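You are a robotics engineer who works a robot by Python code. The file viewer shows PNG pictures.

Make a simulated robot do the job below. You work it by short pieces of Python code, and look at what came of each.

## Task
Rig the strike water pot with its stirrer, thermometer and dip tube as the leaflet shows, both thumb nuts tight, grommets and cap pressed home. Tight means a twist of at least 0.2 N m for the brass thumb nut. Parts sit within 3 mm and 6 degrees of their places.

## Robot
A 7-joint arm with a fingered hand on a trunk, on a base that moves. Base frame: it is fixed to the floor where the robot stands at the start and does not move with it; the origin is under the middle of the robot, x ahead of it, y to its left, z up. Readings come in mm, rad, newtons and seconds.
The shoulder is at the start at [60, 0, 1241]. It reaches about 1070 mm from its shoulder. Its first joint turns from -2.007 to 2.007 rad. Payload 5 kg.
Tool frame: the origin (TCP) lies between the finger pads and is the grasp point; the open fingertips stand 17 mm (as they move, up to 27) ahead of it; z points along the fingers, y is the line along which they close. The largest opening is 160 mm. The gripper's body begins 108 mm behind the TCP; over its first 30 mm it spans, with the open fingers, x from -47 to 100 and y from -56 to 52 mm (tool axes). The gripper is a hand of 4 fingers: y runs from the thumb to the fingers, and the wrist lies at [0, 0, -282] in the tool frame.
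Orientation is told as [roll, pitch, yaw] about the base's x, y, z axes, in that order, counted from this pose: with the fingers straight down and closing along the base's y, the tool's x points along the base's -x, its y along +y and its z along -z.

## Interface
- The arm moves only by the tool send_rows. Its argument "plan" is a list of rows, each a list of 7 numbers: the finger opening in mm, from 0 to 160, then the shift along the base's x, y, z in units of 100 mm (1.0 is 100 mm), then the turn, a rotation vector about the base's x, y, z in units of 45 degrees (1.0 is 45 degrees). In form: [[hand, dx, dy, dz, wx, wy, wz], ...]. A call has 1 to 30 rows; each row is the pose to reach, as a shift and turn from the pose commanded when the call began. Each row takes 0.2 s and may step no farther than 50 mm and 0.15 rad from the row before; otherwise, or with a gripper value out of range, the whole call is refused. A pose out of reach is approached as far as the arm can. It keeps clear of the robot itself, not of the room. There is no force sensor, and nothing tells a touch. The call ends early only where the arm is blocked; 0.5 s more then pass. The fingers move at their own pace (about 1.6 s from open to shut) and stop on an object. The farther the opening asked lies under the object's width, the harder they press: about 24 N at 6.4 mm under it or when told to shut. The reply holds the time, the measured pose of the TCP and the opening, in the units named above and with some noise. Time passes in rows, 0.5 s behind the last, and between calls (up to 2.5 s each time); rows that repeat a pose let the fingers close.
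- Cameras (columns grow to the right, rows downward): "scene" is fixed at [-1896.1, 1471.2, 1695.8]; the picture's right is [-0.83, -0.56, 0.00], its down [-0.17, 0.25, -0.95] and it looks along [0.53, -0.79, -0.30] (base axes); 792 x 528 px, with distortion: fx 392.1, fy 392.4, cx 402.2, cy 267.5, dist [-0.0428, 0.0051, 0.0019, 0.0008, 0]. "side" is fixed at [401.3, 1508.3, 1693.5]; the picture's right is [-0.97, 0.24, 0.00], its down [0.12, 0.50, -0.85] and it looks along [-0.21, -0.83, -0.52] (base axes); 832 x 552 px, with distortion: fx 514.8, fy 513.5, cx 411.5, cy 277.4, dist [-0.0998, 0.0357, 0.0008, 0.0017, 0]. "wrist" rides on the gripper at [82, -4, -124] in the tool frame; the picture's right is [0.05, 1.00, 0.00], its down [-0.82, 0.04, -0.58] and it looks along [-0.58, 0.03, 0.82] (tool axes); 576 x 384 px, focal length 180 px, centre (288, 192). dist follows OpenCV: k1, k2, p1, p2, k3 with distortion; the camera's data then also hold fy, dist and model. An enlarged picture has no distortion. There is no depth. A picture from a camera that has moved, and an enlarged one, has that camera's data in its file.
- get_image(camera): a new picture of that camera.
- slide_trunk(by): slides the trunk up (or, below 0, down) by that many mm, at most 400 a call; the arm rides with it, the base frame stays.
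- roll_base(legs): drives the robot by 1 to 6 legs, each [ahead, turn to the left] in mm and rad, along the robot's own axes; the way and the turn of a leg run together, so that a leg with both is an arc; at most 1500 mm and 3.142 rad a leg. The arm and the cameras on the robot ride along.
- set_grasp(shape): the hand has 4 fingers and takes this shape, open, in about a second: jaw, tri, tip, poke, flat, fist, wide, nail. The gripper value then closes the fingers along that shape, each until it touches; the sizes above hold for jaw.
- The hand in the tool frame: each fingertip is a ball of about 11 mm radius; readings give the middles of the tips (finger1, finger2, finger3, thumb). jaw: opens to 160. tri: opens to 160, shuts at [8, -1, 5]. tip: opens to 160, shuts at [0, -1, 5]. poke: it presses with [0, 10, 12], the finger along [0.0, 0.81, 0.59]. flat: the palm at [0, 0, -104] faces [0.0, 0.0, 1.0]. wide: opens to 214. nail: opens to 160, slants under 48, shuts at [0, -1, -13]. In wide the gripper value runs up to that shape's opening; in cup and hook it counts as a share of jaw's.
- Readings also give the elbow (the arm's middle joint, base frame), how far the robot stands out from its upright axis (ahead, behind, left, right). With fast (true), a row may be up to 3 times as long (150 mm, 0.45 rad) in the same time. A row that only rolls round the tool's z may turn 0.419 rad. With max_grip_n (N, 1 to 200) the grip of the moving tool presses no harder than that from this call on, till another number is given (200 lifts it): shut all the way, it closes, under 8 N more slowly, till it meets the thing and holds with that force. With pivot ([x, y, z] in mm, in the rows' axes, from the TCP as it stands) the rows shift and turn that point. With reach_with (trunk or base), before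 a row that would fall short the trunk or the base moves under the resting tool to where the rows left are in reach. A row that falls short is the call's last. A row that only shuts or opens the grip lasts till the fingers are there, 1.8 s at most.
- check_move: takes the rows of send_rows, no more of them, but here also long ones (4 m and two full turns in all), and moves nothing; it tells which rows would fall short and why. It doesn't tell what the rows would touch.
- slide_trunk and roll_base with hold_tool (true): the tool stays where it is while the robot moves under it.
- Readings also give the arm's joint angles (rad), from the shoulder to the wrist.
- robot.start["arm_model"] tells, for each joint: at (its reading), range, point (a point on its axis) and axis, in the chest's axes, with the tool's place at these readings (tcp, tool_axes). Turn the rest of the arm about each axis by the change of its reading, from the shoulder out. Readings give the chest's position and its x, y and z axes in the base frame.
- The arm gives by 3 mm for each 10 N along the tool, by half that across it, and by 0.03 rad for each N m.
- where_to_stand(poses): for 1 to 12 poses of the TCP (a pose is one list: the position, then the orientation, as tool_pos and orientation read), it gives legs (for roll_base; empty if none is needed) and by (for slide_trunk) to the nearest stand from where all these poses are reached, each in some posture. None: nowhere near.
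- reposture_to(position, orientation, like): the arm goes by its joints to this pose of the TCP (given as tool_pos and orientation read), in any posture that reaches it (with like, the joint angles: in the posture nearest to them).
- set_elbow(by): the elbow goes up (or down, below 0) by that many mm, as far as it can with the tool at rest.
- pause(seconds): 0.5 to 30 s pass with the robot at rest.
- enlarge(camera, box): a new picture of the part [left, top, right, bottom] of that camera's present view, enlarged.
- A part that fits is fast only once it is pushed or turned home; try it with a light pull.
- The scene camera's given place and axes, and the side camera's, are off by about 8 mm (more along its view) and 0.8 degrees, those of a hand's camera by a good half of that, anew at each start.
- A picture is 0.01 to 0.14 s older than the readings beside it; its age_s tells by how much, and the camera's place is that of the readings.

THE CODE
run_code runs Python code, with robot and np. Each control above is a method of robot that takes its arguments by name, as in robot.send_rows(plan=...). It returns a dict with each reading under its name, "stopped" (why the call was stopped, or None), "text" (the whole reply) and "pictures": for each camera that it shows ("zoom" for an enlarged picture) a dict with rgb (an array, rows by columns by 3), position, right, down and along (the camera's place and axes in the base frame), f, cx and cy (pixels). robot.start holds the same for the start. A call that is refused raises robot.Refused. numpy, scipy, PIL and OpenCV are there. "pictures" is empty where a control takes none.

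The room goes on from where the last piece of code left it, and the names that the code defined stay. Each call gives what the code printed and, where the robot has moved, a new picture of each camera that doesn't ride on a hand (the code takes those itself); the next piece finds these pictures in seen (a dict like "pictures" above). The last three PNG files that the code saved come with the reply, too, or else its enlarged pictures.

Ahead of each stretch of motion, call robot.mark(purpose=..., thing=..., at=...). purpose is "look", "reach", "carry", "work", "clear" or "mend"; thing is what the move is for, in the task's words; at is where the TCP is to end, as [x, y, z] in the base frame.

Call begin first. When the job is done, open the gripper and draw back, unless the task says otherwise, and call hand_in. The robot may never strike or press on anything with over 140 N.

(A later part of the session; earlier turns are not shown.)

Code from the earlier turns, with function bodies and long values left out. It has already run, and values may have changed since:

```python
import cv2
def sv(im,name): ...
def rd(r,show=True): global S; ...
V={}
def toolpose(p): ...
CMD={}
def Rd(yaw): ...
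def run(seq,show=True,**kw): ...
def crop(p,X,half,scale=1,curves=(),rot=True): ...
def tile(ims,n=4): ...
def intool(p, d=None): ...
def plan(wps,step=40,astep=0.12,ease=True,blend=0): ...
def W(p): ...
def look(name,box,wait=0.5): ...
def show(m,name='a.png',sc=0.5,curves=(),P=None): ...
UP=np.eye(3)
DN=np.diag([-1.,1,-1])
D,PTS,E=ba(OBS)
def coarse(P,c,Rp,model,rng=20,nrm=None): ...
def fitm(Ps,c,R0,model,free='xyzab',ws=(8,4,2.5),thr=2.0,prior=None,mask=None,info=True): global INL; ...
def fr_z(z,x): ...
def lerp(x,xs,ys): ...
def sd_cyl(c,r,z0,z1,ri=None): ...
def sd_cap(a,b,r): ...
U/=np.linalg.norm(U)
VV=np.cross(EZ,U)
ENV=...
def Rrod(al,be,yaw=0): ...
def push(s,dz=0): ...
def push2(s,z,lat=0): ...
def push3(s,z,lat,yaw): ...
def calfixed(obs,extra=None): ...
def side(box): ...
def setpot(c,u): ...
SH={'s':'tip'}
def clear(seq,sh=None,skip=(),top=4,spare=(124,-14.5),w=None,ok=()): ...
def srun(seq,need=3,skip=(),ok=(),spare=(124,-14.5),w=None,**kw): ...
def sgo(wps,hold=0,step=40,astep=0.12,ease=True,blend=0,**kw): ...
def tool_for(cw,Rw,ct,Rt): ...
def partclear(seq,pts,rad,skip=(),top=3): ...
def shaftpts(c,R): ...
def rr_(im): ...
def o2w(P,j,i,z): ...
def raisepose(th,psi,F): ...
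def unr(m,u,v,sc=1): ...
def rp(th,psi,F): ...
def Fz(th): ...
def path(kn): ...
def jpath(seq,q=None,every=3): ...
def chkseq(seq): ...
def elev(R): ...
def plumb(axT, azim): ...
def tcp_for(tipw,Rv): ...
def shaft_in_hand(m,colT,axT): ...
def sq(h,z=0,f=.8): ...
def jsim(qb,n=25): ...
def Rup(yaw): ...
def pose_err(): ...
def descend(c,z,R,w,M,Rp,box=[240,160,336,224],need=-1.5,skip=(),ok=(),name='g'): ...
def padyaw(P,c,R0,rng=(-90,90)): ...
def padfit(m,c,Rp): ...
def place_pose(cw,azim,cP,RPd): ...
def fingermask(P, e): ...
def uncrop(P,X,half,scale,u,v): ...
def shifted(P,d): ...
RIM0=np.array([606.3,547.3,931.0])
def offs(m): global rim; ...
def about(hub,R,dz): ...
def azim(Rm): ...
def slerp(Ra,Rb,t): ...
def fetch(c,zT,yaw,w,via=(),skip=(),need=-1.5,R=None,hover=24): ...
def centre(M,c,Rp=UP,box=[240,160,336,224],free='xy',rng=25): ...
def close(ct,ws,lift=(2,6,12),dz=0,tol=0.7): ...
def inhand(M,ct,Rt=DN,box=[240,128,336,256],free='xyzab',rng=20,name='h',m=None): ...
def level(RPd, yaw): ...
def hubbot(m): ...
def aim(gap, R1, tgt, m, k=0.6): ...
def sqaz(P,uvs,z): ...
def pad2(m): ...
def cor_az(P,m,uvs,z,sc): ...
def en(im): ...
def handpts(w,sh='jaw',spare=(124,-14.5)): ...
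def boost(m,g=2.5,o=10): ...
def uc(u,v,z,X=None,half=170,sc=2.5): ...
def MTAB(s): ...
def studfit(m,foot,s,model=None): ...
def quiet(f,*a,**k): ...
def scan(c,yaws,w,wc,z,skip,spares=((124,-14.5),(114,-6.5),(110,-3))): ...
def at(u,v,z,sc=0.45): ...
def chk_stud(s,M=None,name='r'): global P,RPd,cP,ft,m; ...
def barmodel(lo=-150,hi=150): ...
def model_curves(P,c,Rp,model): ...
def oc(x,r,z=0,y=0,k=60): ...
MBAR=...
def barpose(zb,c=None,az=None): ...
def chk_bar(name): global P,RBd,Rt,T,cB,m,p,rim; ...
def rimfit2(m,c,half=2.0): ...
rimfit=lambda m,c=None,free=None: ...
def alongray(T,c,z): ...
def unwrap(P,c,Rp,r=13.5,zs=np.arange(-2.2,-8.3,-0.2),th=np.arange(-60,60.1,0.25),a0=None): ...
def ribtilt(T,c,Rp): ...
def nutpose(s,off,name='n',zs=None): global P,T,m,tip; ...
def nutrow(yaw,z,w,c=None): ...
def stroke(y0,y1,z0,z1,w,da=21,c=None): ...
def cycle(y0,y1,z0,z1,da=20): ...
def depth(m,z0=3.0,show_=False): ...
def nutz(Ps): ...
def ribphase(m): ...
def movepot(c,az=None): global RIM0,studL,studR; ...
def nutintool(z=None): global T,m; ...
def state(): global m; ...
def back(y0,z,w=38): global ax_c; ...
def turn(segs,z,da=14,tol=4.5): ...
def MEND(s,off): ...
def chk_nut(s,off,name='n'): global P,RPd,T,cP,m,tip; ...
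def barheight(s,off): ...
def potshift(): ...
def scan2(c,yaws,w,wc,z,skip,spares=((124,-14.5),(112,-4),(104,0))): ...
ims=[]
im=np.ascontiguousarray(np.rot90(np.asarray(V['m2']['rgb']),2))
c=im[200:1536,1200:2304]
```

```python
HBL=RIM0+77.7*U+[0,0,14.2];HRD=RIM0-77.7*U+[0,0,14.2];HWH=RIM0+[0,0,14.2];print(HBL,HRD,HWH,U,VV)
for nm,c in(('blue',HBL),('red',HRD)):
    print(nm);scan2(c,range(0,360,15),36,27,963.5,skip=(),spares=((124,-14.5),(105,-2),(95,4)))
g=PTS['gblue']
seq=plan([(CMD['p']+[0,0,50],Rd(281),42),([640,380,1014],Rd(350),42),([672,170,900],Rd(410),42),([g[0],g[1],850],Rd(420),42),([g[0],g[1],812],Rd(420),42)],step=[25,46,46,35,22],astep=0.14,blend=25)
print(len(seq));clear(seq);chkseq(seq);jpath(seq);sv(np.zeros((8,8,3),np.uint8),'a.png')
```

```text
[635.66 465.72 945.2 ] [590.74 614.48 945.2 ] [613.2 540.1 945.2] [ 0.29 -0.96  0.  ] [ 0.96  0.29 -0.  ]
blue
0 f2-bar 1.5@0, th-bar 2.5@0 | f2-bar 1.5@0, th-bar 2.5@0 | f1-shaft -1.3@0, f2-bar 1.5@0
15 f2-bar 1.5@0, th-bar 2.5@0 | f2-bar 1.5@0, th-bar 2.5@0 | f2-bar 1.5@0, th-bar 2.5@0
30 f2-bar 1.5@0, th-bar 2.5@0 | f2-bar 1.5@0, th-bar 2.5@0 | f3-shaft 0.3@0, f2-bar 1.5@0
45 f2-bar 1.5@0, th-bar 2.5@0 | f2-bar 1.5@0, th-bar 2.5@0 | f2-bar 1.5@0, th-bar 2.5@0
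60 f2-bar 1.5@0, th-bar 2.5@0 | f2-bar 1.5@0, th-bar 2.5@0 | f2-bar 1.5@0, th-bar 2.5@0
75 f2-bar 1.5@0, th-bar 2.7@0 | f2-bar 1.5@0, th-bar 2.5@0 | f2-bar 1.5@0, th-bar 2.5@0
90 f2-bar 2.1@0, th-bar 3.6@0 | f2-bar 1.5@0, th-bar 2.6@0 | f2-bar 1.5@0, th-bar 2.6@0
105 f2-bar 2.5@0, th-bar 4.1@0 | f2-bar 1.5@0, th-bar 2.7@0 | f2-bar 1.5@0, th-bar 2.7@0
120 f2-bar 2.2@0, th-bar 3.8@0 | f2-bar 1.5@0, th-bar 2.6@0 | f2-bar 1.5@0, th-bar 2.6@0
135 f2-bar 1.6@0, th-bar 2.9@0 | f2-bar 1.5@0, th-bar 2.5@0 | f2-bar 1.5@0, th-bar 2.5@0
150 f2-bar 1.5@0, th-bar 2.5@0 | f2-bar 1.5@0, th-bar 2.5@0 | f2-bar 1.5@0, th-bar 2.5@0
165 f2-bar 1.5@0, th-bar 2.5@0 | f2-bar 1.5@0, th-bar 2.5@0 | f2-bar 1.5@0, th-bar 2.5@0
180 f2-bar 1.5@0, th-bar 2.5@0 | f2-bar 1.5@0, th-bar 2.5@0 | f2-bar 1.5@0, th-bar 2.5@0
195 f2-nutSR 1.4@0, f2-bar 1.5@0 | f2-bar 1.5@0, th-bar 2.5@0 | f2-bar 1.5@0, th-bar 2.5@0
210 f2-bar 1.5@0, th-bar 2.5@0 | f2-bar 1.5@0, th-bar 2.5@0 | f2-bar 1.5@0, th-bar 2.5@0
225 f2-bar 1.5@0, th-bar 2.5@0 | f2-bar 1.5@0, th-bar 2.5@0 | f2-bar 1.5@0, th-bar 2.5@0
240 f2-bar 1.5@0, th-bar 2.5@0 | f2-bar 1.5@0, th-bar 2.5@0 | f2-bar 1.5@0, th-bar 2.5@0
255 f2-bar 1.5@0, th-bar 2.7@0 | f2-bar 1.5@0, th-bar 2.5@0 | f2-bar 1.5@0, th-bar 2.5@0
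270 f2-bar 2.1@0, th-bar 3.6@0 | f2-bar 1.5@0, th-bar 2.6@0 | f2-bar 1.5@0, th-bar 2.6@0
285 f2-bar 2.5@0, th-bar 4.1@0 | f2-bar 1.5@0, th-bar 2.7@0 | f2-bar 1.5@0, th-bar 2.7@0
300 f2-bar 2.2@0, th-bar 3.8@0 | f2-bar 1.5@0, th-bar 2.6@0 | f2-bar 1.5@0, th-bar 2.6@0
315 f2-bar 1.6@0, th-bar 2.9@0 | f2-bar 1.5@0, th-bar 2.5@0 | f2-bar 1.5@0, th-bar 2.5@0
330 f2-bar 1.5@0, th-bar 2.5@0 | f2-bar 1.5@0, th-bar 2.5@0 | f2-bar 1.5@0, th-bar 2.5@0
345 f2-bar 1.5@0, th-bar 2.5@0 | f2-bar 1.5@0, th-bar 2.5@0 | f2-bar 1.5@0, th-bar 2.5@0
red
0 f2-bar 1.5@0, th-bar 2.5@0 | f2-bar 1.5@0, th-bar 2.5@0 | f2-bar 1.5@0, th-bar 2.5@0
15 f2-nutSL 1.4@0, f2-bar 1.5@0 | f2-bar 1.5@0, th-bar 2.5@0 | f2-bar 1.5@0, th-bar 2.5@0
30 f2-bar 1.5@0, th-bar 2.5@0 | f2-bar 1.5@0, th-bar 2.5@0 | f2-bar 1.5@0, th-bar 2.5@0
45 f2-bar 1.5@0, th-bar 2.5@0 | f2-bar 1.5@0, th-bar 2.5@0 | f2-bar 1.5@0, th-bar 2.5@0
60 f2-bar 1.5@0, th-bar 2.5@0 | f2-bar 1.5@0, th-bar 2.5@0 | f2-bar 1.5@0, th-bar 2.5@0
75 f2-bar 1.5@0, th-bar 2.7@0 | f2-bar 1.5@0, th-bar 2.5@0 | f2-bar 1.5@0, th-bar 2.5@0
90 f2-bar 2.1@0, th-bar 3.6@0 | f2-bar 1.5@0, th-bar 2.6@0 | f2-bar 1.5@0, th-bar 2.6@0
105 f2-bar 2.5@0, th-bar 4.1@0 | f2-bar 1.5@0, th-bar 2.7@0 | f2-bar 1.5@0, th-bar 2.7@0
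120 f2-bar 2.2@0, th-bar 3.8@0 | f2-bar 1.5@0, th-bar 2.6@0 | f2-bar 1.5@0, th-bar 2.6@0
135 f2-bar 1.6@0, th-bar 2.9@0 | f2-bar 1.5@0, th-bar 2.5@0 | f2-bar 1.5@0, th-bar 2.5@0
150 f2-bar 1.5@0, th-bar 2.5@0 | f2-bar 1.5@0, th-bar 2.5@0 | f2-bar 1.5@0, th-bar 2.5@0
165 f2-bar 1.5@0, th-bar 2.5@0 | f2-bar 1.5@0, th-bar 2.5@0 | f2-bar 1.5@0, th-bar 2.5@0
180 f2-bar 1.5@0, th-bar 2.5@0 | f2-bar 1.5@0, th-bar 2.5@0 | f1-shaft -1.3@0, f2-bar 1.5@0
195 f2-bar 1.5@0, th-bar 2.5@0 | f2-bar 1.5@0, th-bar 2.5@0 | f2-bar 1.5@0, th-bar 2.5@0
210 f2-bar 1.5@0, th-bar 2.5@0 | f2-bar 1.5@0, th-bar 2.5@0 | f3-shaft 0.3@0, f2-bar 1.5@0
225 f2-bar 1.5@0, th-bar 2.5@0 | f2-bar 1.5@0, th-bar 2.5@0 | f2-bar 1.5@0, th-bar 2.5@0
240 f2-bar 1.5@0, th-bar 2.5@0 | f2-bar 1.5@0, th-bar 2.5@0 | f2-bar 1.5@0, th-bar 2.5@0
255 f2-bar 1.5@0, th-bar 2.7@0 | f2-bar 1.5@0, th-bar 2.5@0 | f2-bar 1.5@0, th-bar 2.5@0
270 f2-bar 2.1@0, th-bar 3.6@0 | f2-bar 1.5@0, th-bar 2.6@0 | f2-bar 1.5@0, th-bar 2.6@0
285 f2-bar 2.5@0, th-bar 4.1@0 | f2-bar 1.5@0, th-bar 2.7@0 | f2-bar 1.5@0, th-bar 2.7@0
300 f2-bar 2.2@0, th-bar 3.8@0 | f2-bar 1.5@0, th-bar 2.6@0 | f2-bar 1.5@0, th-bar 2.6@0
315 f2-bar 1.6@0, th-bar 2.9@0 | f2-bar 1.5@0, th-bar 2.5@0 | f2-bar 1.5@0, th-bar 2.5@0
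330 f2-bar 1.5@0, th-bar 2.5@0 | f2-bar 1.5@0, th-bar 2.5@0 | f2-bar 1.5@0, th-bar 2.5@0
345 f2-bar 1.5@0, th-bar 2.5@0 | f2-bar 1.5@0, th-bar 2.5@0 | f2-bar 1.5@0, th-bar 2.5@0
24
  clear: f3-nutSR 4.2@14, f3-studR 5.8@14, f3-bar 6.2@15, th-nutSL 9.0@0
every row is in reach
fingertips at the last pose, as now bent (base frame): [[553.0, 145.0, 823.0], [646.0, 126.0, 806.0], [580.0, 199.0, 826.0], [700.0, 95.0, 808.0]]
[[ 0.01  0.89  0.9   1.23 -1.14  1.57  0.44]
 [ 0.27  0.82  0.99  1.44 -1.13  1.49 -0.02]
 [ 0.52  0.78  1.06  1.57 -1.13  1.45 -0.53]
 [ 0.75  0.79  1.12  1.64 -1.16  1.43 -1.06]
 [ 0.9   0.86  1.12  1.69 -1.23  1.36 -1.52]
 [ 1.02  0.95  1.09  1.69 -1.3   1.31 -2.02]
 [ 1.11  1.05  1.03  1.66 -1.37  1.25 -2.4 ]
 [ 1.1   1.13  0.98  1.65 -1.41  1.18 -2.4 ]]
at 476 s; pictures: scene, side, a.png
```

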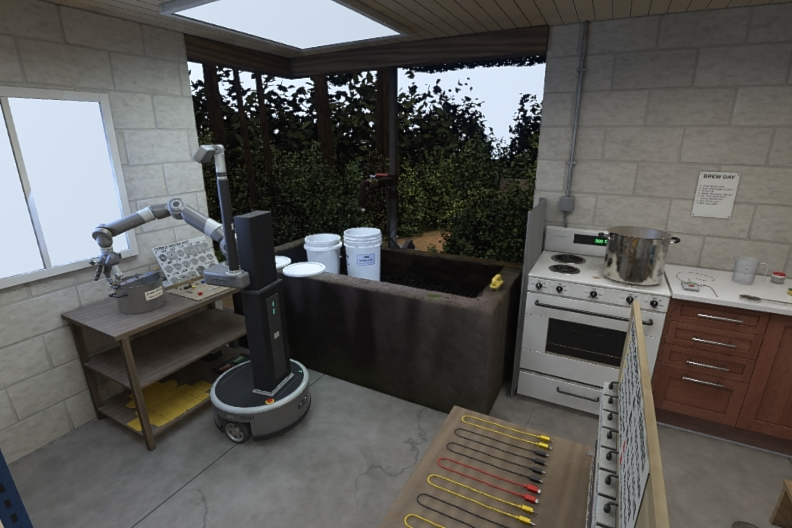

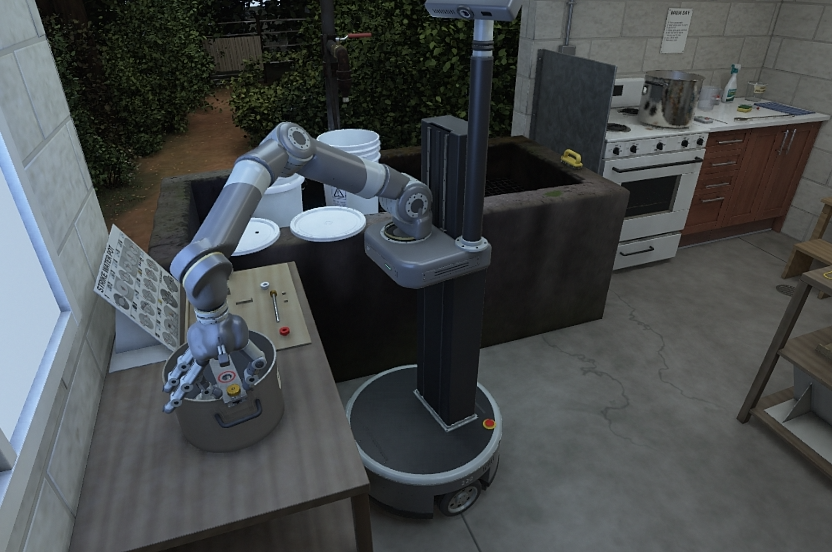

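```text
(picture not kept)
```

```python
g=PTS['gblue']
seq=plan([(CMD['p']+[0,0,50],Rd(281),42),([645,310,1014],Rd(365),42),([672,140,900],Rd(414),42),([g[0],g[1],850],Rd(420),42),([g[0],g[1],812],Rd(420),42)],step=[25,46,46,35,22],astep=0.14,blend=25)
robot.mark(purpose='reach',thing='blue grommet',at=[672,112,788])
srun(seq,need=6)
m=look('q1',[192,96,384,288],0);P=W(m)
MG=[('c',0,14.5,'all'),('c',0,7.3,'all')]
c=coarse(P,g,UP,MG,30);c,_=fitm(P,c,UP,MG,free='xyz',ws=(4,2))
sv(crop(P,c,200,2.5,model_curves(P,c,UP,MG+[('c',-10,14.5,'near'),('c',-16,10,'near')])),'a.png')
```

```text
clear: th-nutSL 9.0@0, f2-nutSL 9.9@0, f2-bar 14.7@0, th-bar 15.4@0
t 481.5 pos [670.9, 111.3, 812.3] ori [-0.001, 0.001, 1.047] w 42.3 q [1.112, 1.133, 0.995, 1.651, -1.433, 1.197, -2.396]  
 cam-tool [670.05 110.87 811.21] err [-1.95 -1.09 -0.79] rot err mrad [-1.32  2.57 -0.83]
  fit [671.16 111.79 783.85] axis [0.0, 0.0, 1.0]   inl 0.56 rms 0.20
at 481 s; pictures: scene, side, a.png
```

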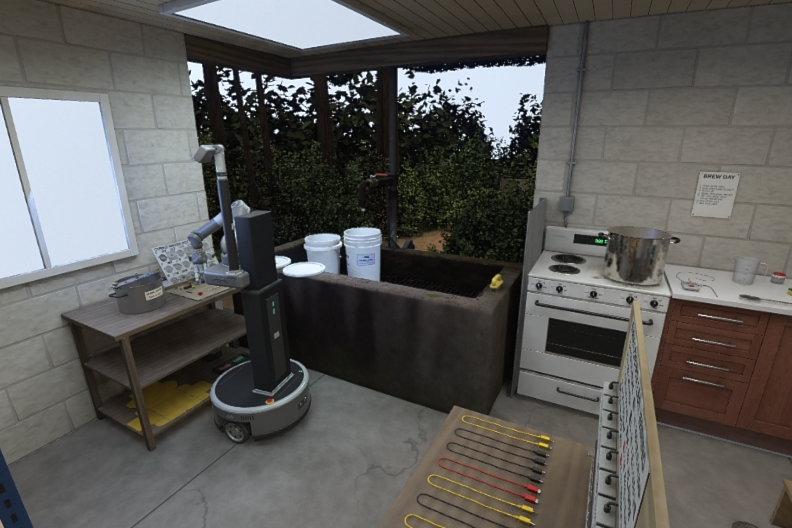

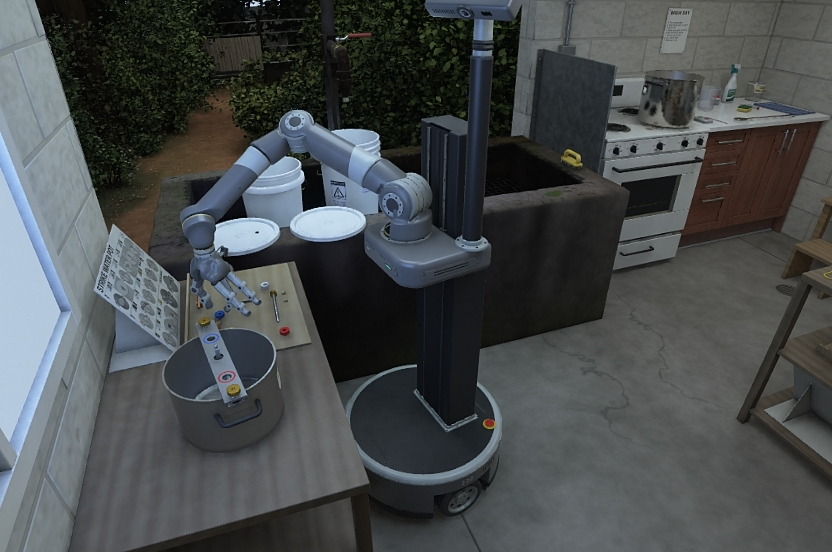

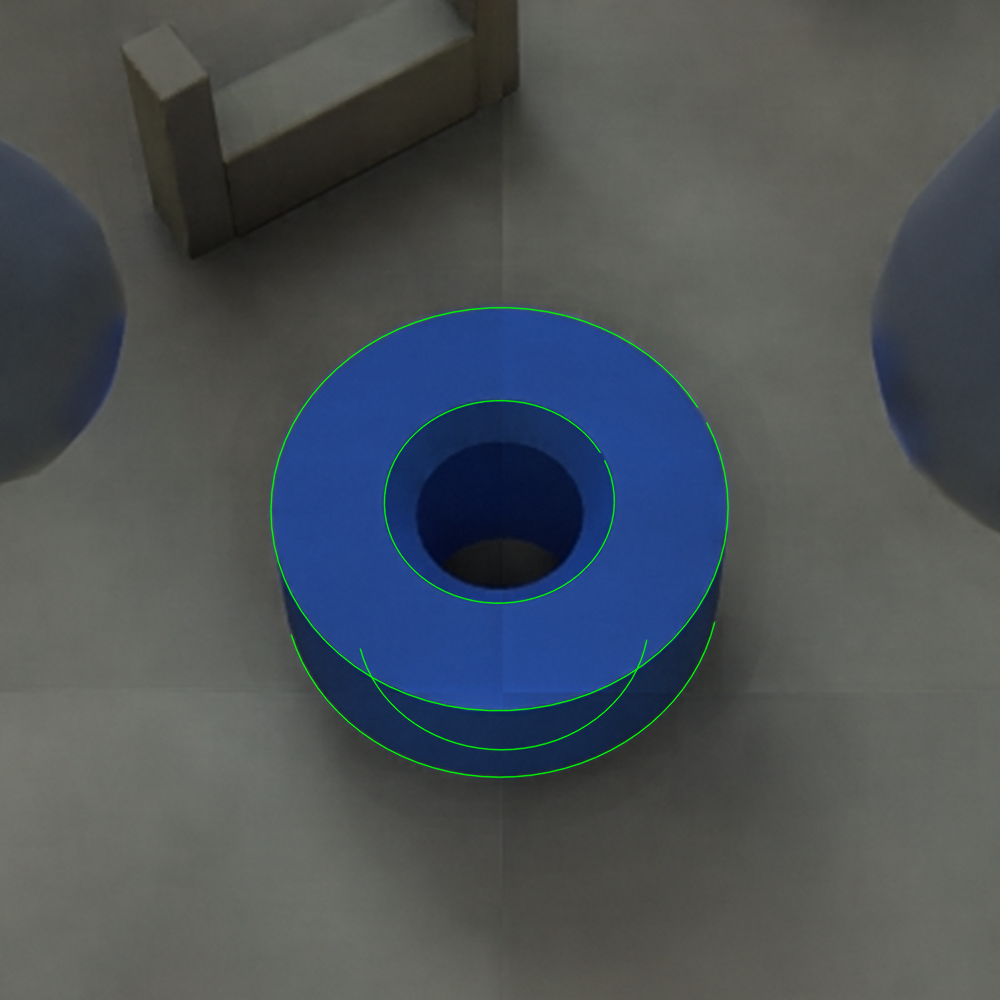

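```python
e=toolpose(m)[0]-CMD['p'];tg=c+[0,0,3.0]-0.7*e
seq=plan([(tg,None,37)],step=12);srun(seq,need=1,skip=('gblue',))
m,ct=centre(MG,c);T=intool(m);ct,_=fitm(T,ct,DN,MG,free='xyz',ws=(3,2))
sv(crop(T,ct,190,2.5,model_curves(T,ct,DN,MG)),'a.png');print(DN)
```

```text
clear: f2-board 1.8@3, th-board 2.8@3, f2-table 7.8@3, th-table 8.8@3
t 482.8 pos [672.3, 111.4, 788.4] ori [-0.001, 0.001, 1.047] w 35.7 q [1.091, 1.168, 0.963, 1.637, -1.449, 1.162, -2.375]  
 cam-tool [672.14 111.98 787.84] err [-0.4  -0.58  0.44] rot err mrad [-1.4   1.64 -0.42]
  fit [-1.22  0.64  3.99] axis [0.002, 0.001, -1.0]   inl 0.39 rms 0.40
  tips [[29.9, 117.9, -9.1], [-0.1, 28.8, 5.4], [-30.2, 120.4, -10.7], [-0.2, -31.1, 4.5]]
  fit [-0.32  0.69  2.58] axis [0.0, 0.0, -1.0]   inl 0.60 rms 0.30
[[-1.  0.  0.]
 [ 0.  1.  0.]
 [ 0.  0. -1.]]
at 483 s; pictures: scene, side, a.png
```

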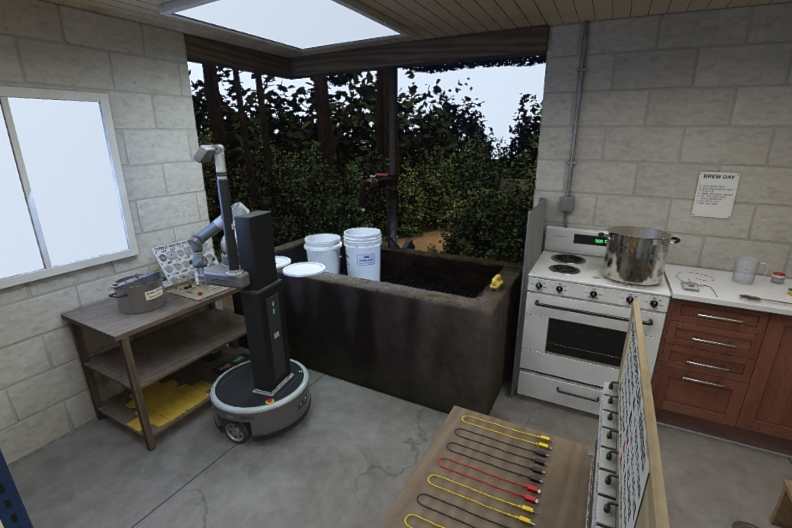

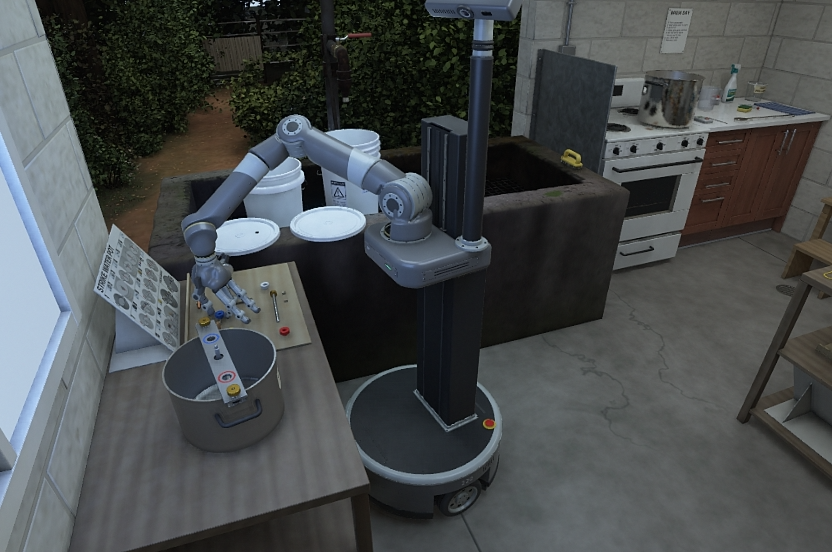

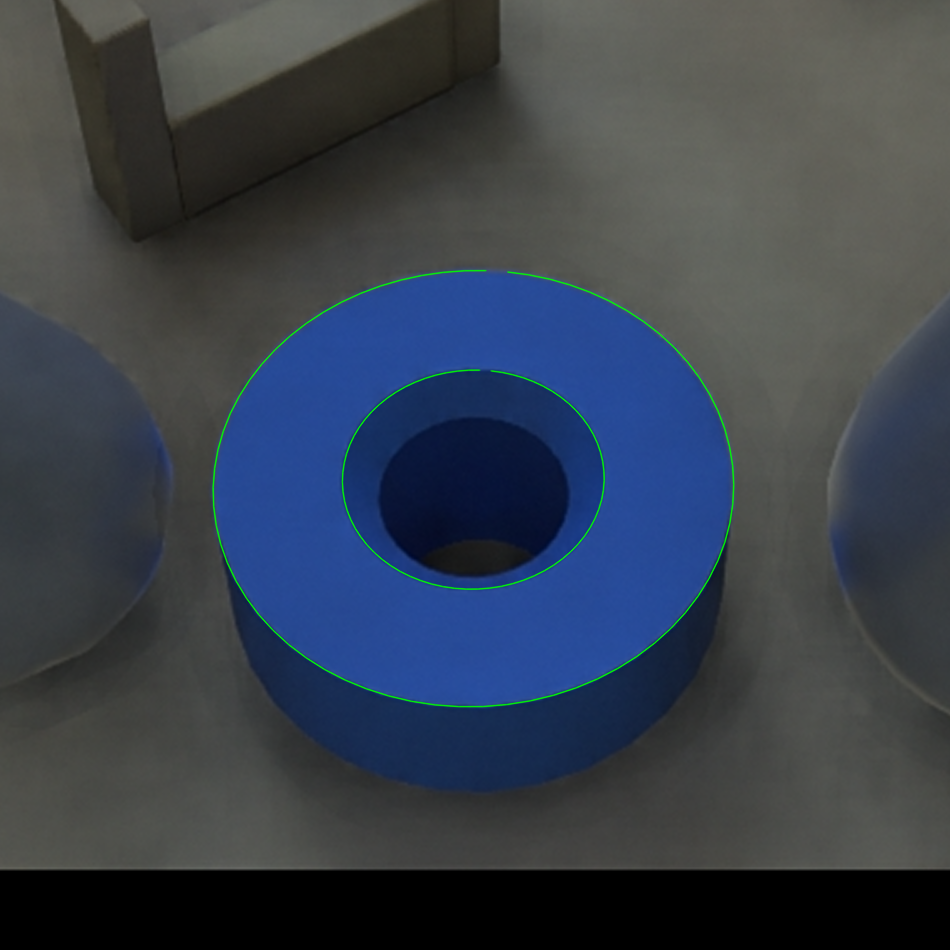

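```python
p1=CMD['p']+CMD['R']@np.array([-0.7,1.4,0])
run([(p1,CMD['R'],34),(p1,CMD['R'],33),(p1,CMD['R'],18)],max_grip_n=10,show=False);print(S['width'],S['fingertips'])
robot.mark(purpose='carry',thing='blue grommet',at=[636,466,961])
run(plan([(p1+[0,0,30],None,18)],step=14))
m,cP,RPd=inhand(MG+[('c',-10,14.5,'near')],np.array([0,-0.8,3.0]));T=intool(m);print(S['fingertips'])
sv(crop(T,cP,190,2.5,model_curves(T,cP,RPd,MG+[('c',-10,14.5,'near')])),'a.png')
```

```text
26.3 [[30.9, 113.2, -6.9], [0.2, 22.2, 4.4], [-29.9, 114.4, -5.8], [0.0, -25.3, 3.3]]
t 485.5 pos [670.9, 112.0, 817.4] ori [-0.001, 0.001, 1.047] w 26.4 q [1.112, 1.129, 1.002, 1.655, -1.435, 1.204, -2.395]  
 cam-tool [671.04 111.99 815.13] err [-0.63 -1.87 -2.27] rot err mrad [-3.06  1.29  0.12]
  fit [-0.01 -0.7   1.74] axis [0.007, 0.006, -1.0]   inl 0.76 rms 0.36
[[30.2, 99.6, 3.0], [-0.6, 22.2, 6.0], [-30.1, 101.2, 2.4], [0.0, -25.3, 3.3]]
at 485 s; pictures: scene, side, a.png
```

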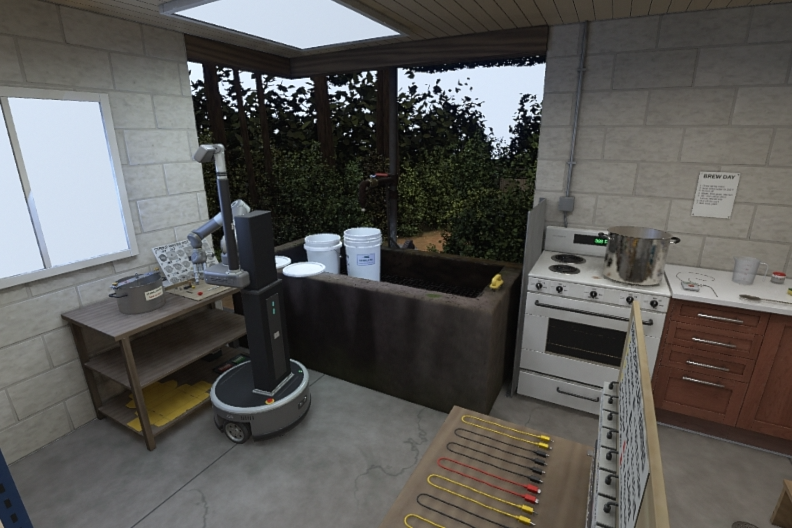

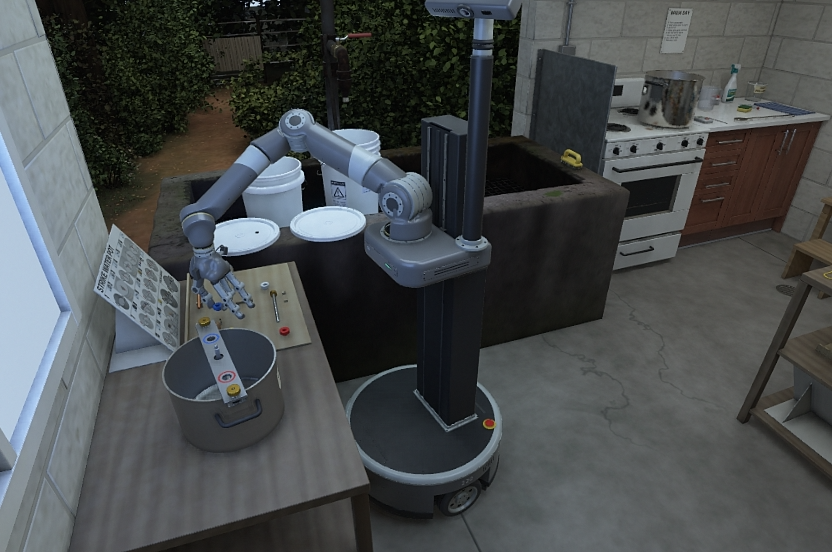

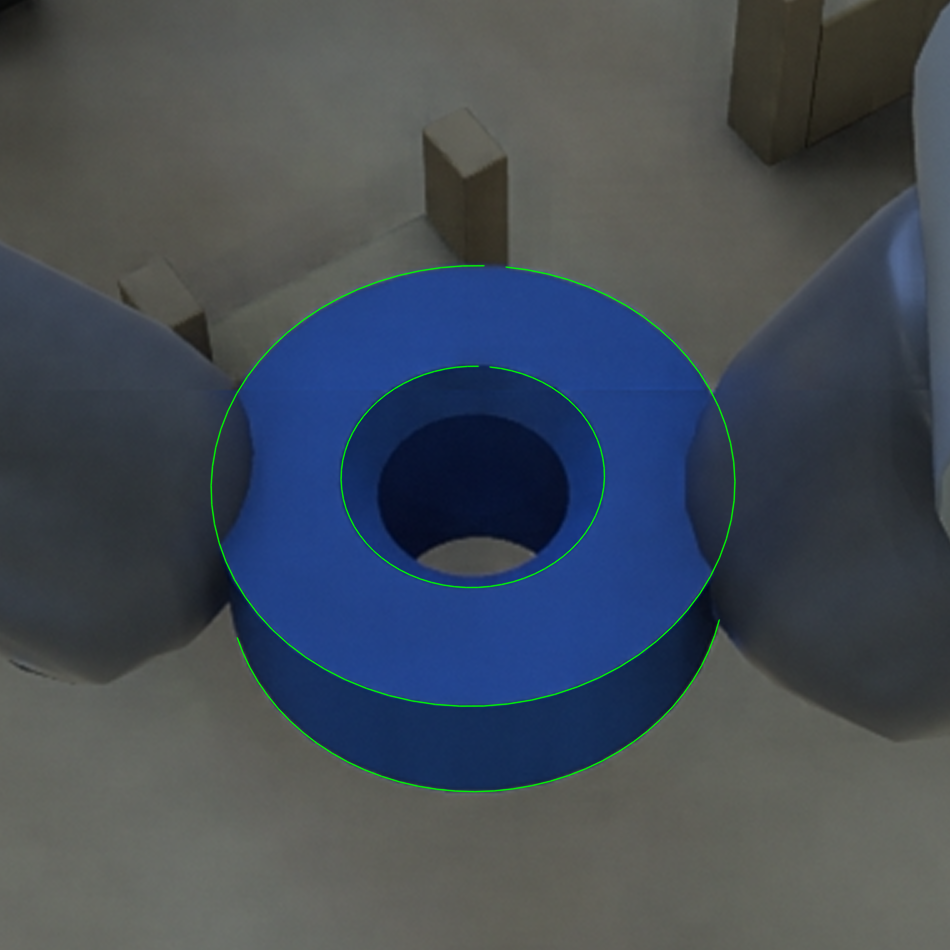

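```python
ENV.pop('gblue');HB=16
R1=level(RPd,340);ph=HBL+[0,0,24]-R1@(cP-HB*RPd[:,2])
seq=plan([([668,150,930],Rd(408),18),([655,290,1020],Rd(375),18),(ph+[0,0,22],R1,18),(ph,R1,18)],step=[40,45,42,16],astep=0.14,blend=30)
srun(seq,need=6,spare=(99,3),w=26)
m=look('q2',[144,64,432,320],0);P=W(m)
RB=fr_z([0,0,1],-U)
cb,Rb=fitm(P,coarse(P,RIM0+[0,0,14.2],RB,MBAR,15),RB,MBAR,free='xyzc',ws=(4,2))
m,cP,RPd=inhand(MG+[('c',-10,14.5,'near')],cP,RPd,m=m);print('foot',hubbot(m),'hole',cb-77.7*Rb[:,0])
show(m,'a.png',0.8,model_curves(P,cb,Rb,MBAR),P)
sv(np.asarray(side([170,280,270,360])['rgb']),'b.png')
```

```text
clear: f1-shaft 21.7@11, f2-bar 25.1@14, th-bar 25.8@14, th-nutSR 25.9@14
t 488.9 pos [636.3, 466.8, 988.1] ori [0.007, 0.014, -0.346] w 26.3 q [0.51, 0.862, 1.065, 1.534, -1.185, 1.443, -0.679]  
 cam-tool [635.47 465.74 987.61] err [-0.43 -0.62  0.67] rot err mrad [2.   5.15 0.72]
  fit [612.76 537.76 945.9 ] axis [0.0, 0.0, 1.0] xaxis [-0.287, 0.958, 0.0] inl 0.25 rms 0.36
  fit [-0.03 -0.77  1.57] axis [0.007, 0.01, -1.0]   inl 0.67 rms 0.34
foot [635.12 464.99 970.03] hole [635.08 463.34 945.9 ]
at 489 s; pictures: scene, side, a.png, b.png
```

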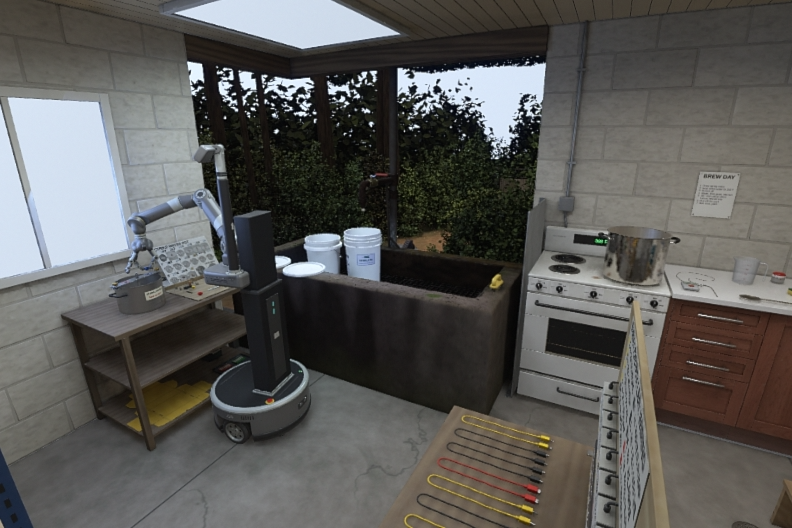

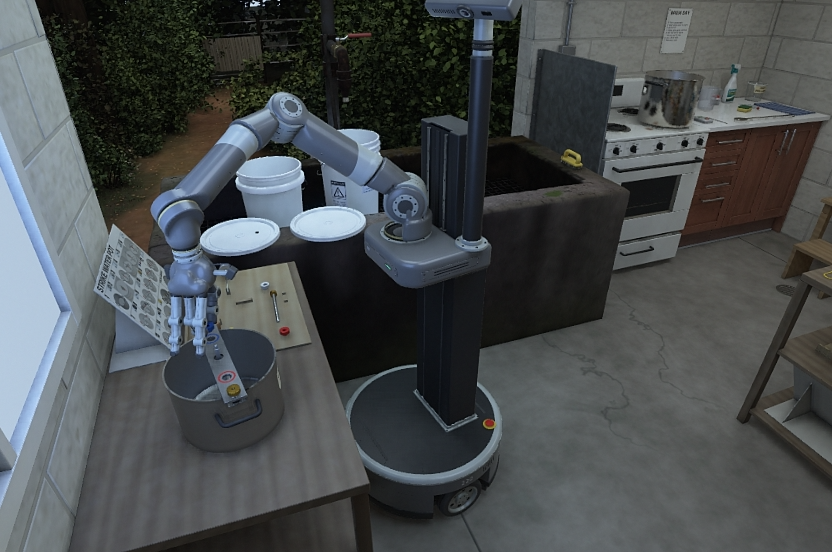

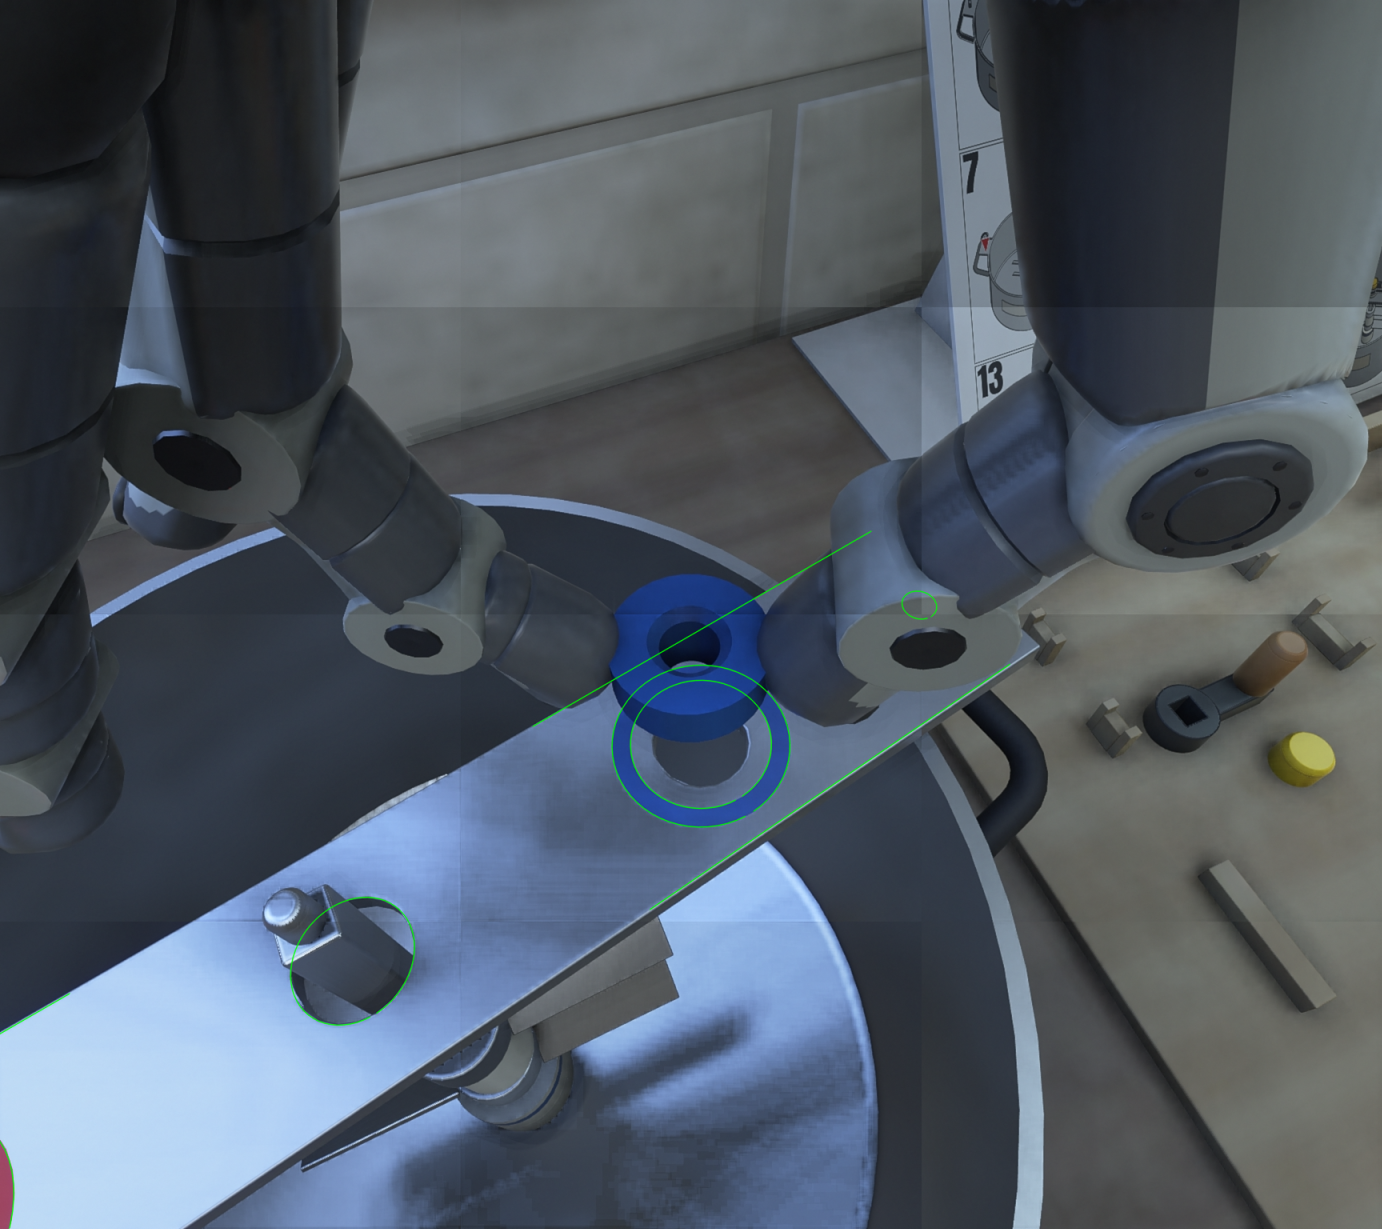

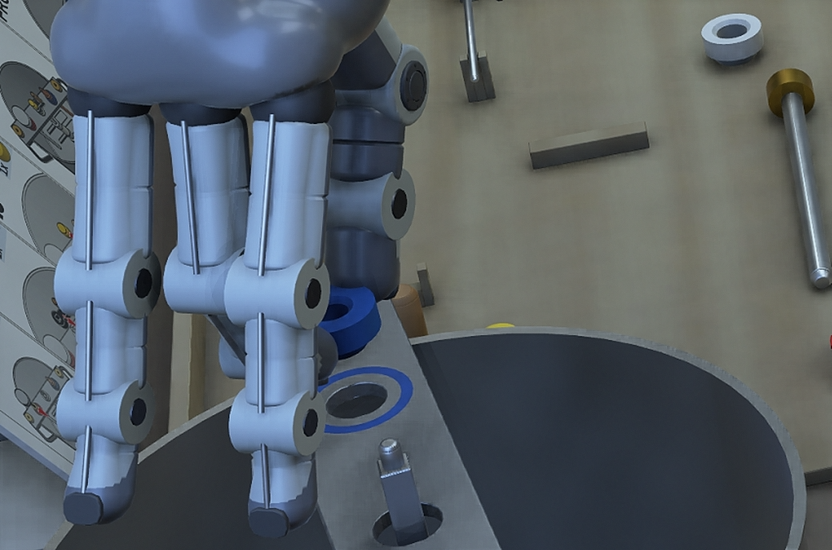

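```python
MRING=[('c',0,18.8,'all'),('c',0,14.9,'all'),('c',0,10.2,'all')]
h1,_=fitm(P,cb-77.7*Rb[:,0],UP,MRING,free='xyz',ws=(3,2))
p,Rt=toolpose(m);gw=p+Rt@cP;print('grommet top',gw)
Z=side([140,286,279,378])
MG2=[('c',0,14.5,'all'),('c',0,7.3,'all'),('c',-10,14.5,'near'),('s',-10,0,14.5)]
hs,_=fitm(Z,coarse(Z,h1,UP,MRING,10),UP,MRING,free='xy',ws=(3,2))
gs,_=fitm(Z,coarse(Z,gw,UP,MG2,10),UP,MG2,free='xy',ws=(3,2));print('side: grommet-hole',gs-hs,' wrist:',gw-h1)
a=crop(Z,gs-[0,0,15],70,6,(),rot=False);b=crop(Z,gs-[0,0,15],70,6,model_curves(Z,gs,UP,MG2+[('c',-16,10,'near'),('s',-16,-10,10)])+model_curves(Z,hs,UP,MRING),rot=False)
sv(np.hstack([np.clip(a*1.6,0,255).astype(np.uint8),b]),'a.png')
```

```text
fit [634.91 463.37 946.27] axis [0.0, 0.0, 1.0]   inl 0.50 rms 0.21
grommet top [635.22 465.02 986.03]
  fit [636.71 465.48 946.27] axis [0.0, 0.0, 1.0]   inl 0.57 rms 0.22
  fit [637.17 465.41 986.03] axis [0.0, 0.0, 1.0]   inl 0.31 rms 0.25
side: grommet-hole [ 0.46 -0.07 39.76]  wrist: [ 0.32  1.65 39.76]
at 489 s; pictures: a.png
```

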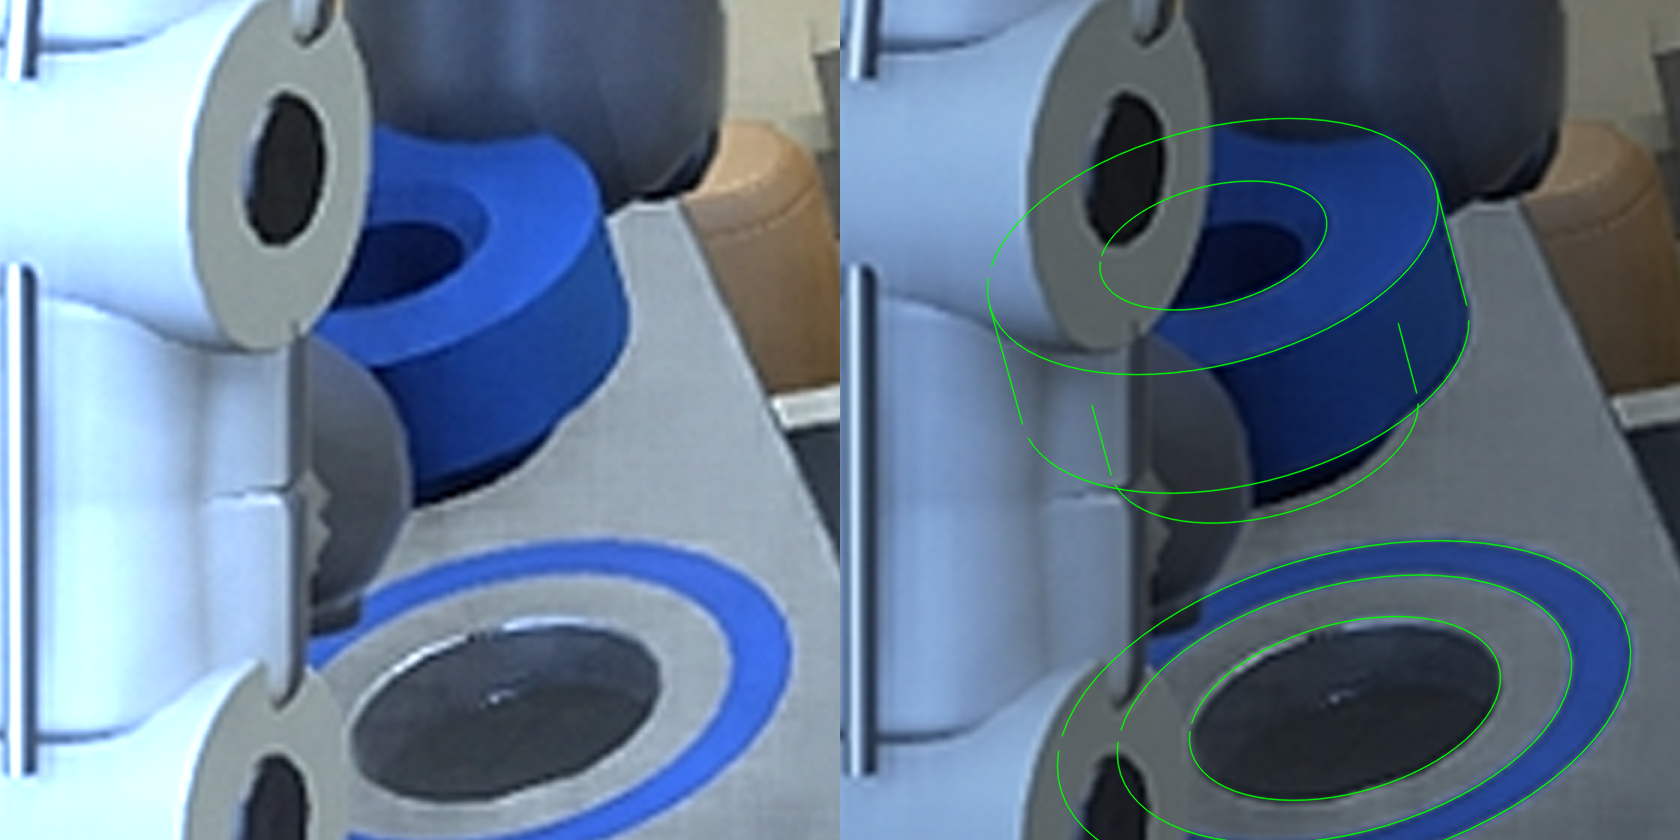

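```python
MG=[('c',0,14.62,'all'),('c',0,7.36,'all')];MGH=MG+[('c',-10.05,14.62,'near')]
m,cP,RPd=inhand(MGH,cP,RPd,m=m);print(hubbot(m)-h1)
R1=level(RPd,340);srun(plan([(aim(2.5,R1,h1,m,0.7),R1,18)],step=10),need=1,spare=(99,3),w=26)
def ringcheck(h,name='a.png',M=None,fit=True):
    global cP,RPd
    M=M or MGH
    m=look('h',[240,128,336,256],0);P=W(m);h2,_=fitm(P,h,UP,MRING[:2],free='xy',ws=(4,2))
    m,cP,RPd=inhand(M,cP,RPd,m=m,rng=8);p,Rt=toolpose(m);print('foot-hole',hubbot(m)-h2,'axis',(Rt@RPd)[:,2].round(3))
    sv(crop(P,p+Rt@cP-[0,0,8],200,2.5,model_curves(P,p+Rt@cP,Rt@RPd,M)+model_curves(P,h2,UP,MRING[:2])),name);return m,h2
m,h2=ringcheck(h1)
```

```text
fit [-0.64 -0.73  2.5 ] axis [0.007, 0.011, -1.0]   inl 0.64 rms 0.35
[ 0.77  1.45 22.83]
  clear: f2-bar 5.5@1, th-bar 6.0@1, f1-bar 12.2@1, f1-shaft 15.8@1
t 489.7 pos [636.3, 463.1, 966.9] ori [0.013, 0.009, -0.345] w 26.3 q [0.518, 0.88, 1.052, 1.567, -1.19, 1.386, -0.644]  
 cam-tool [636.69 464.28 966.95] err [ 1.82 -0.4  -0.33] rot err mrad [ 3.32 -1.55  1.97]
  fit [635.06 463.37 946.27] axis [0.0, 0.0, 1.0]   inl 0.06 rms 0.31
  fit [-0.63 -0.73  2.48] axis [0.005, 0.011, -1.0]   inl 0.68 rms 0.36
foot-hole [1.96 0.1  2.18] axis [ 0. -0.  1.]
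at 490 s; pictures: scene, side, a.png
```

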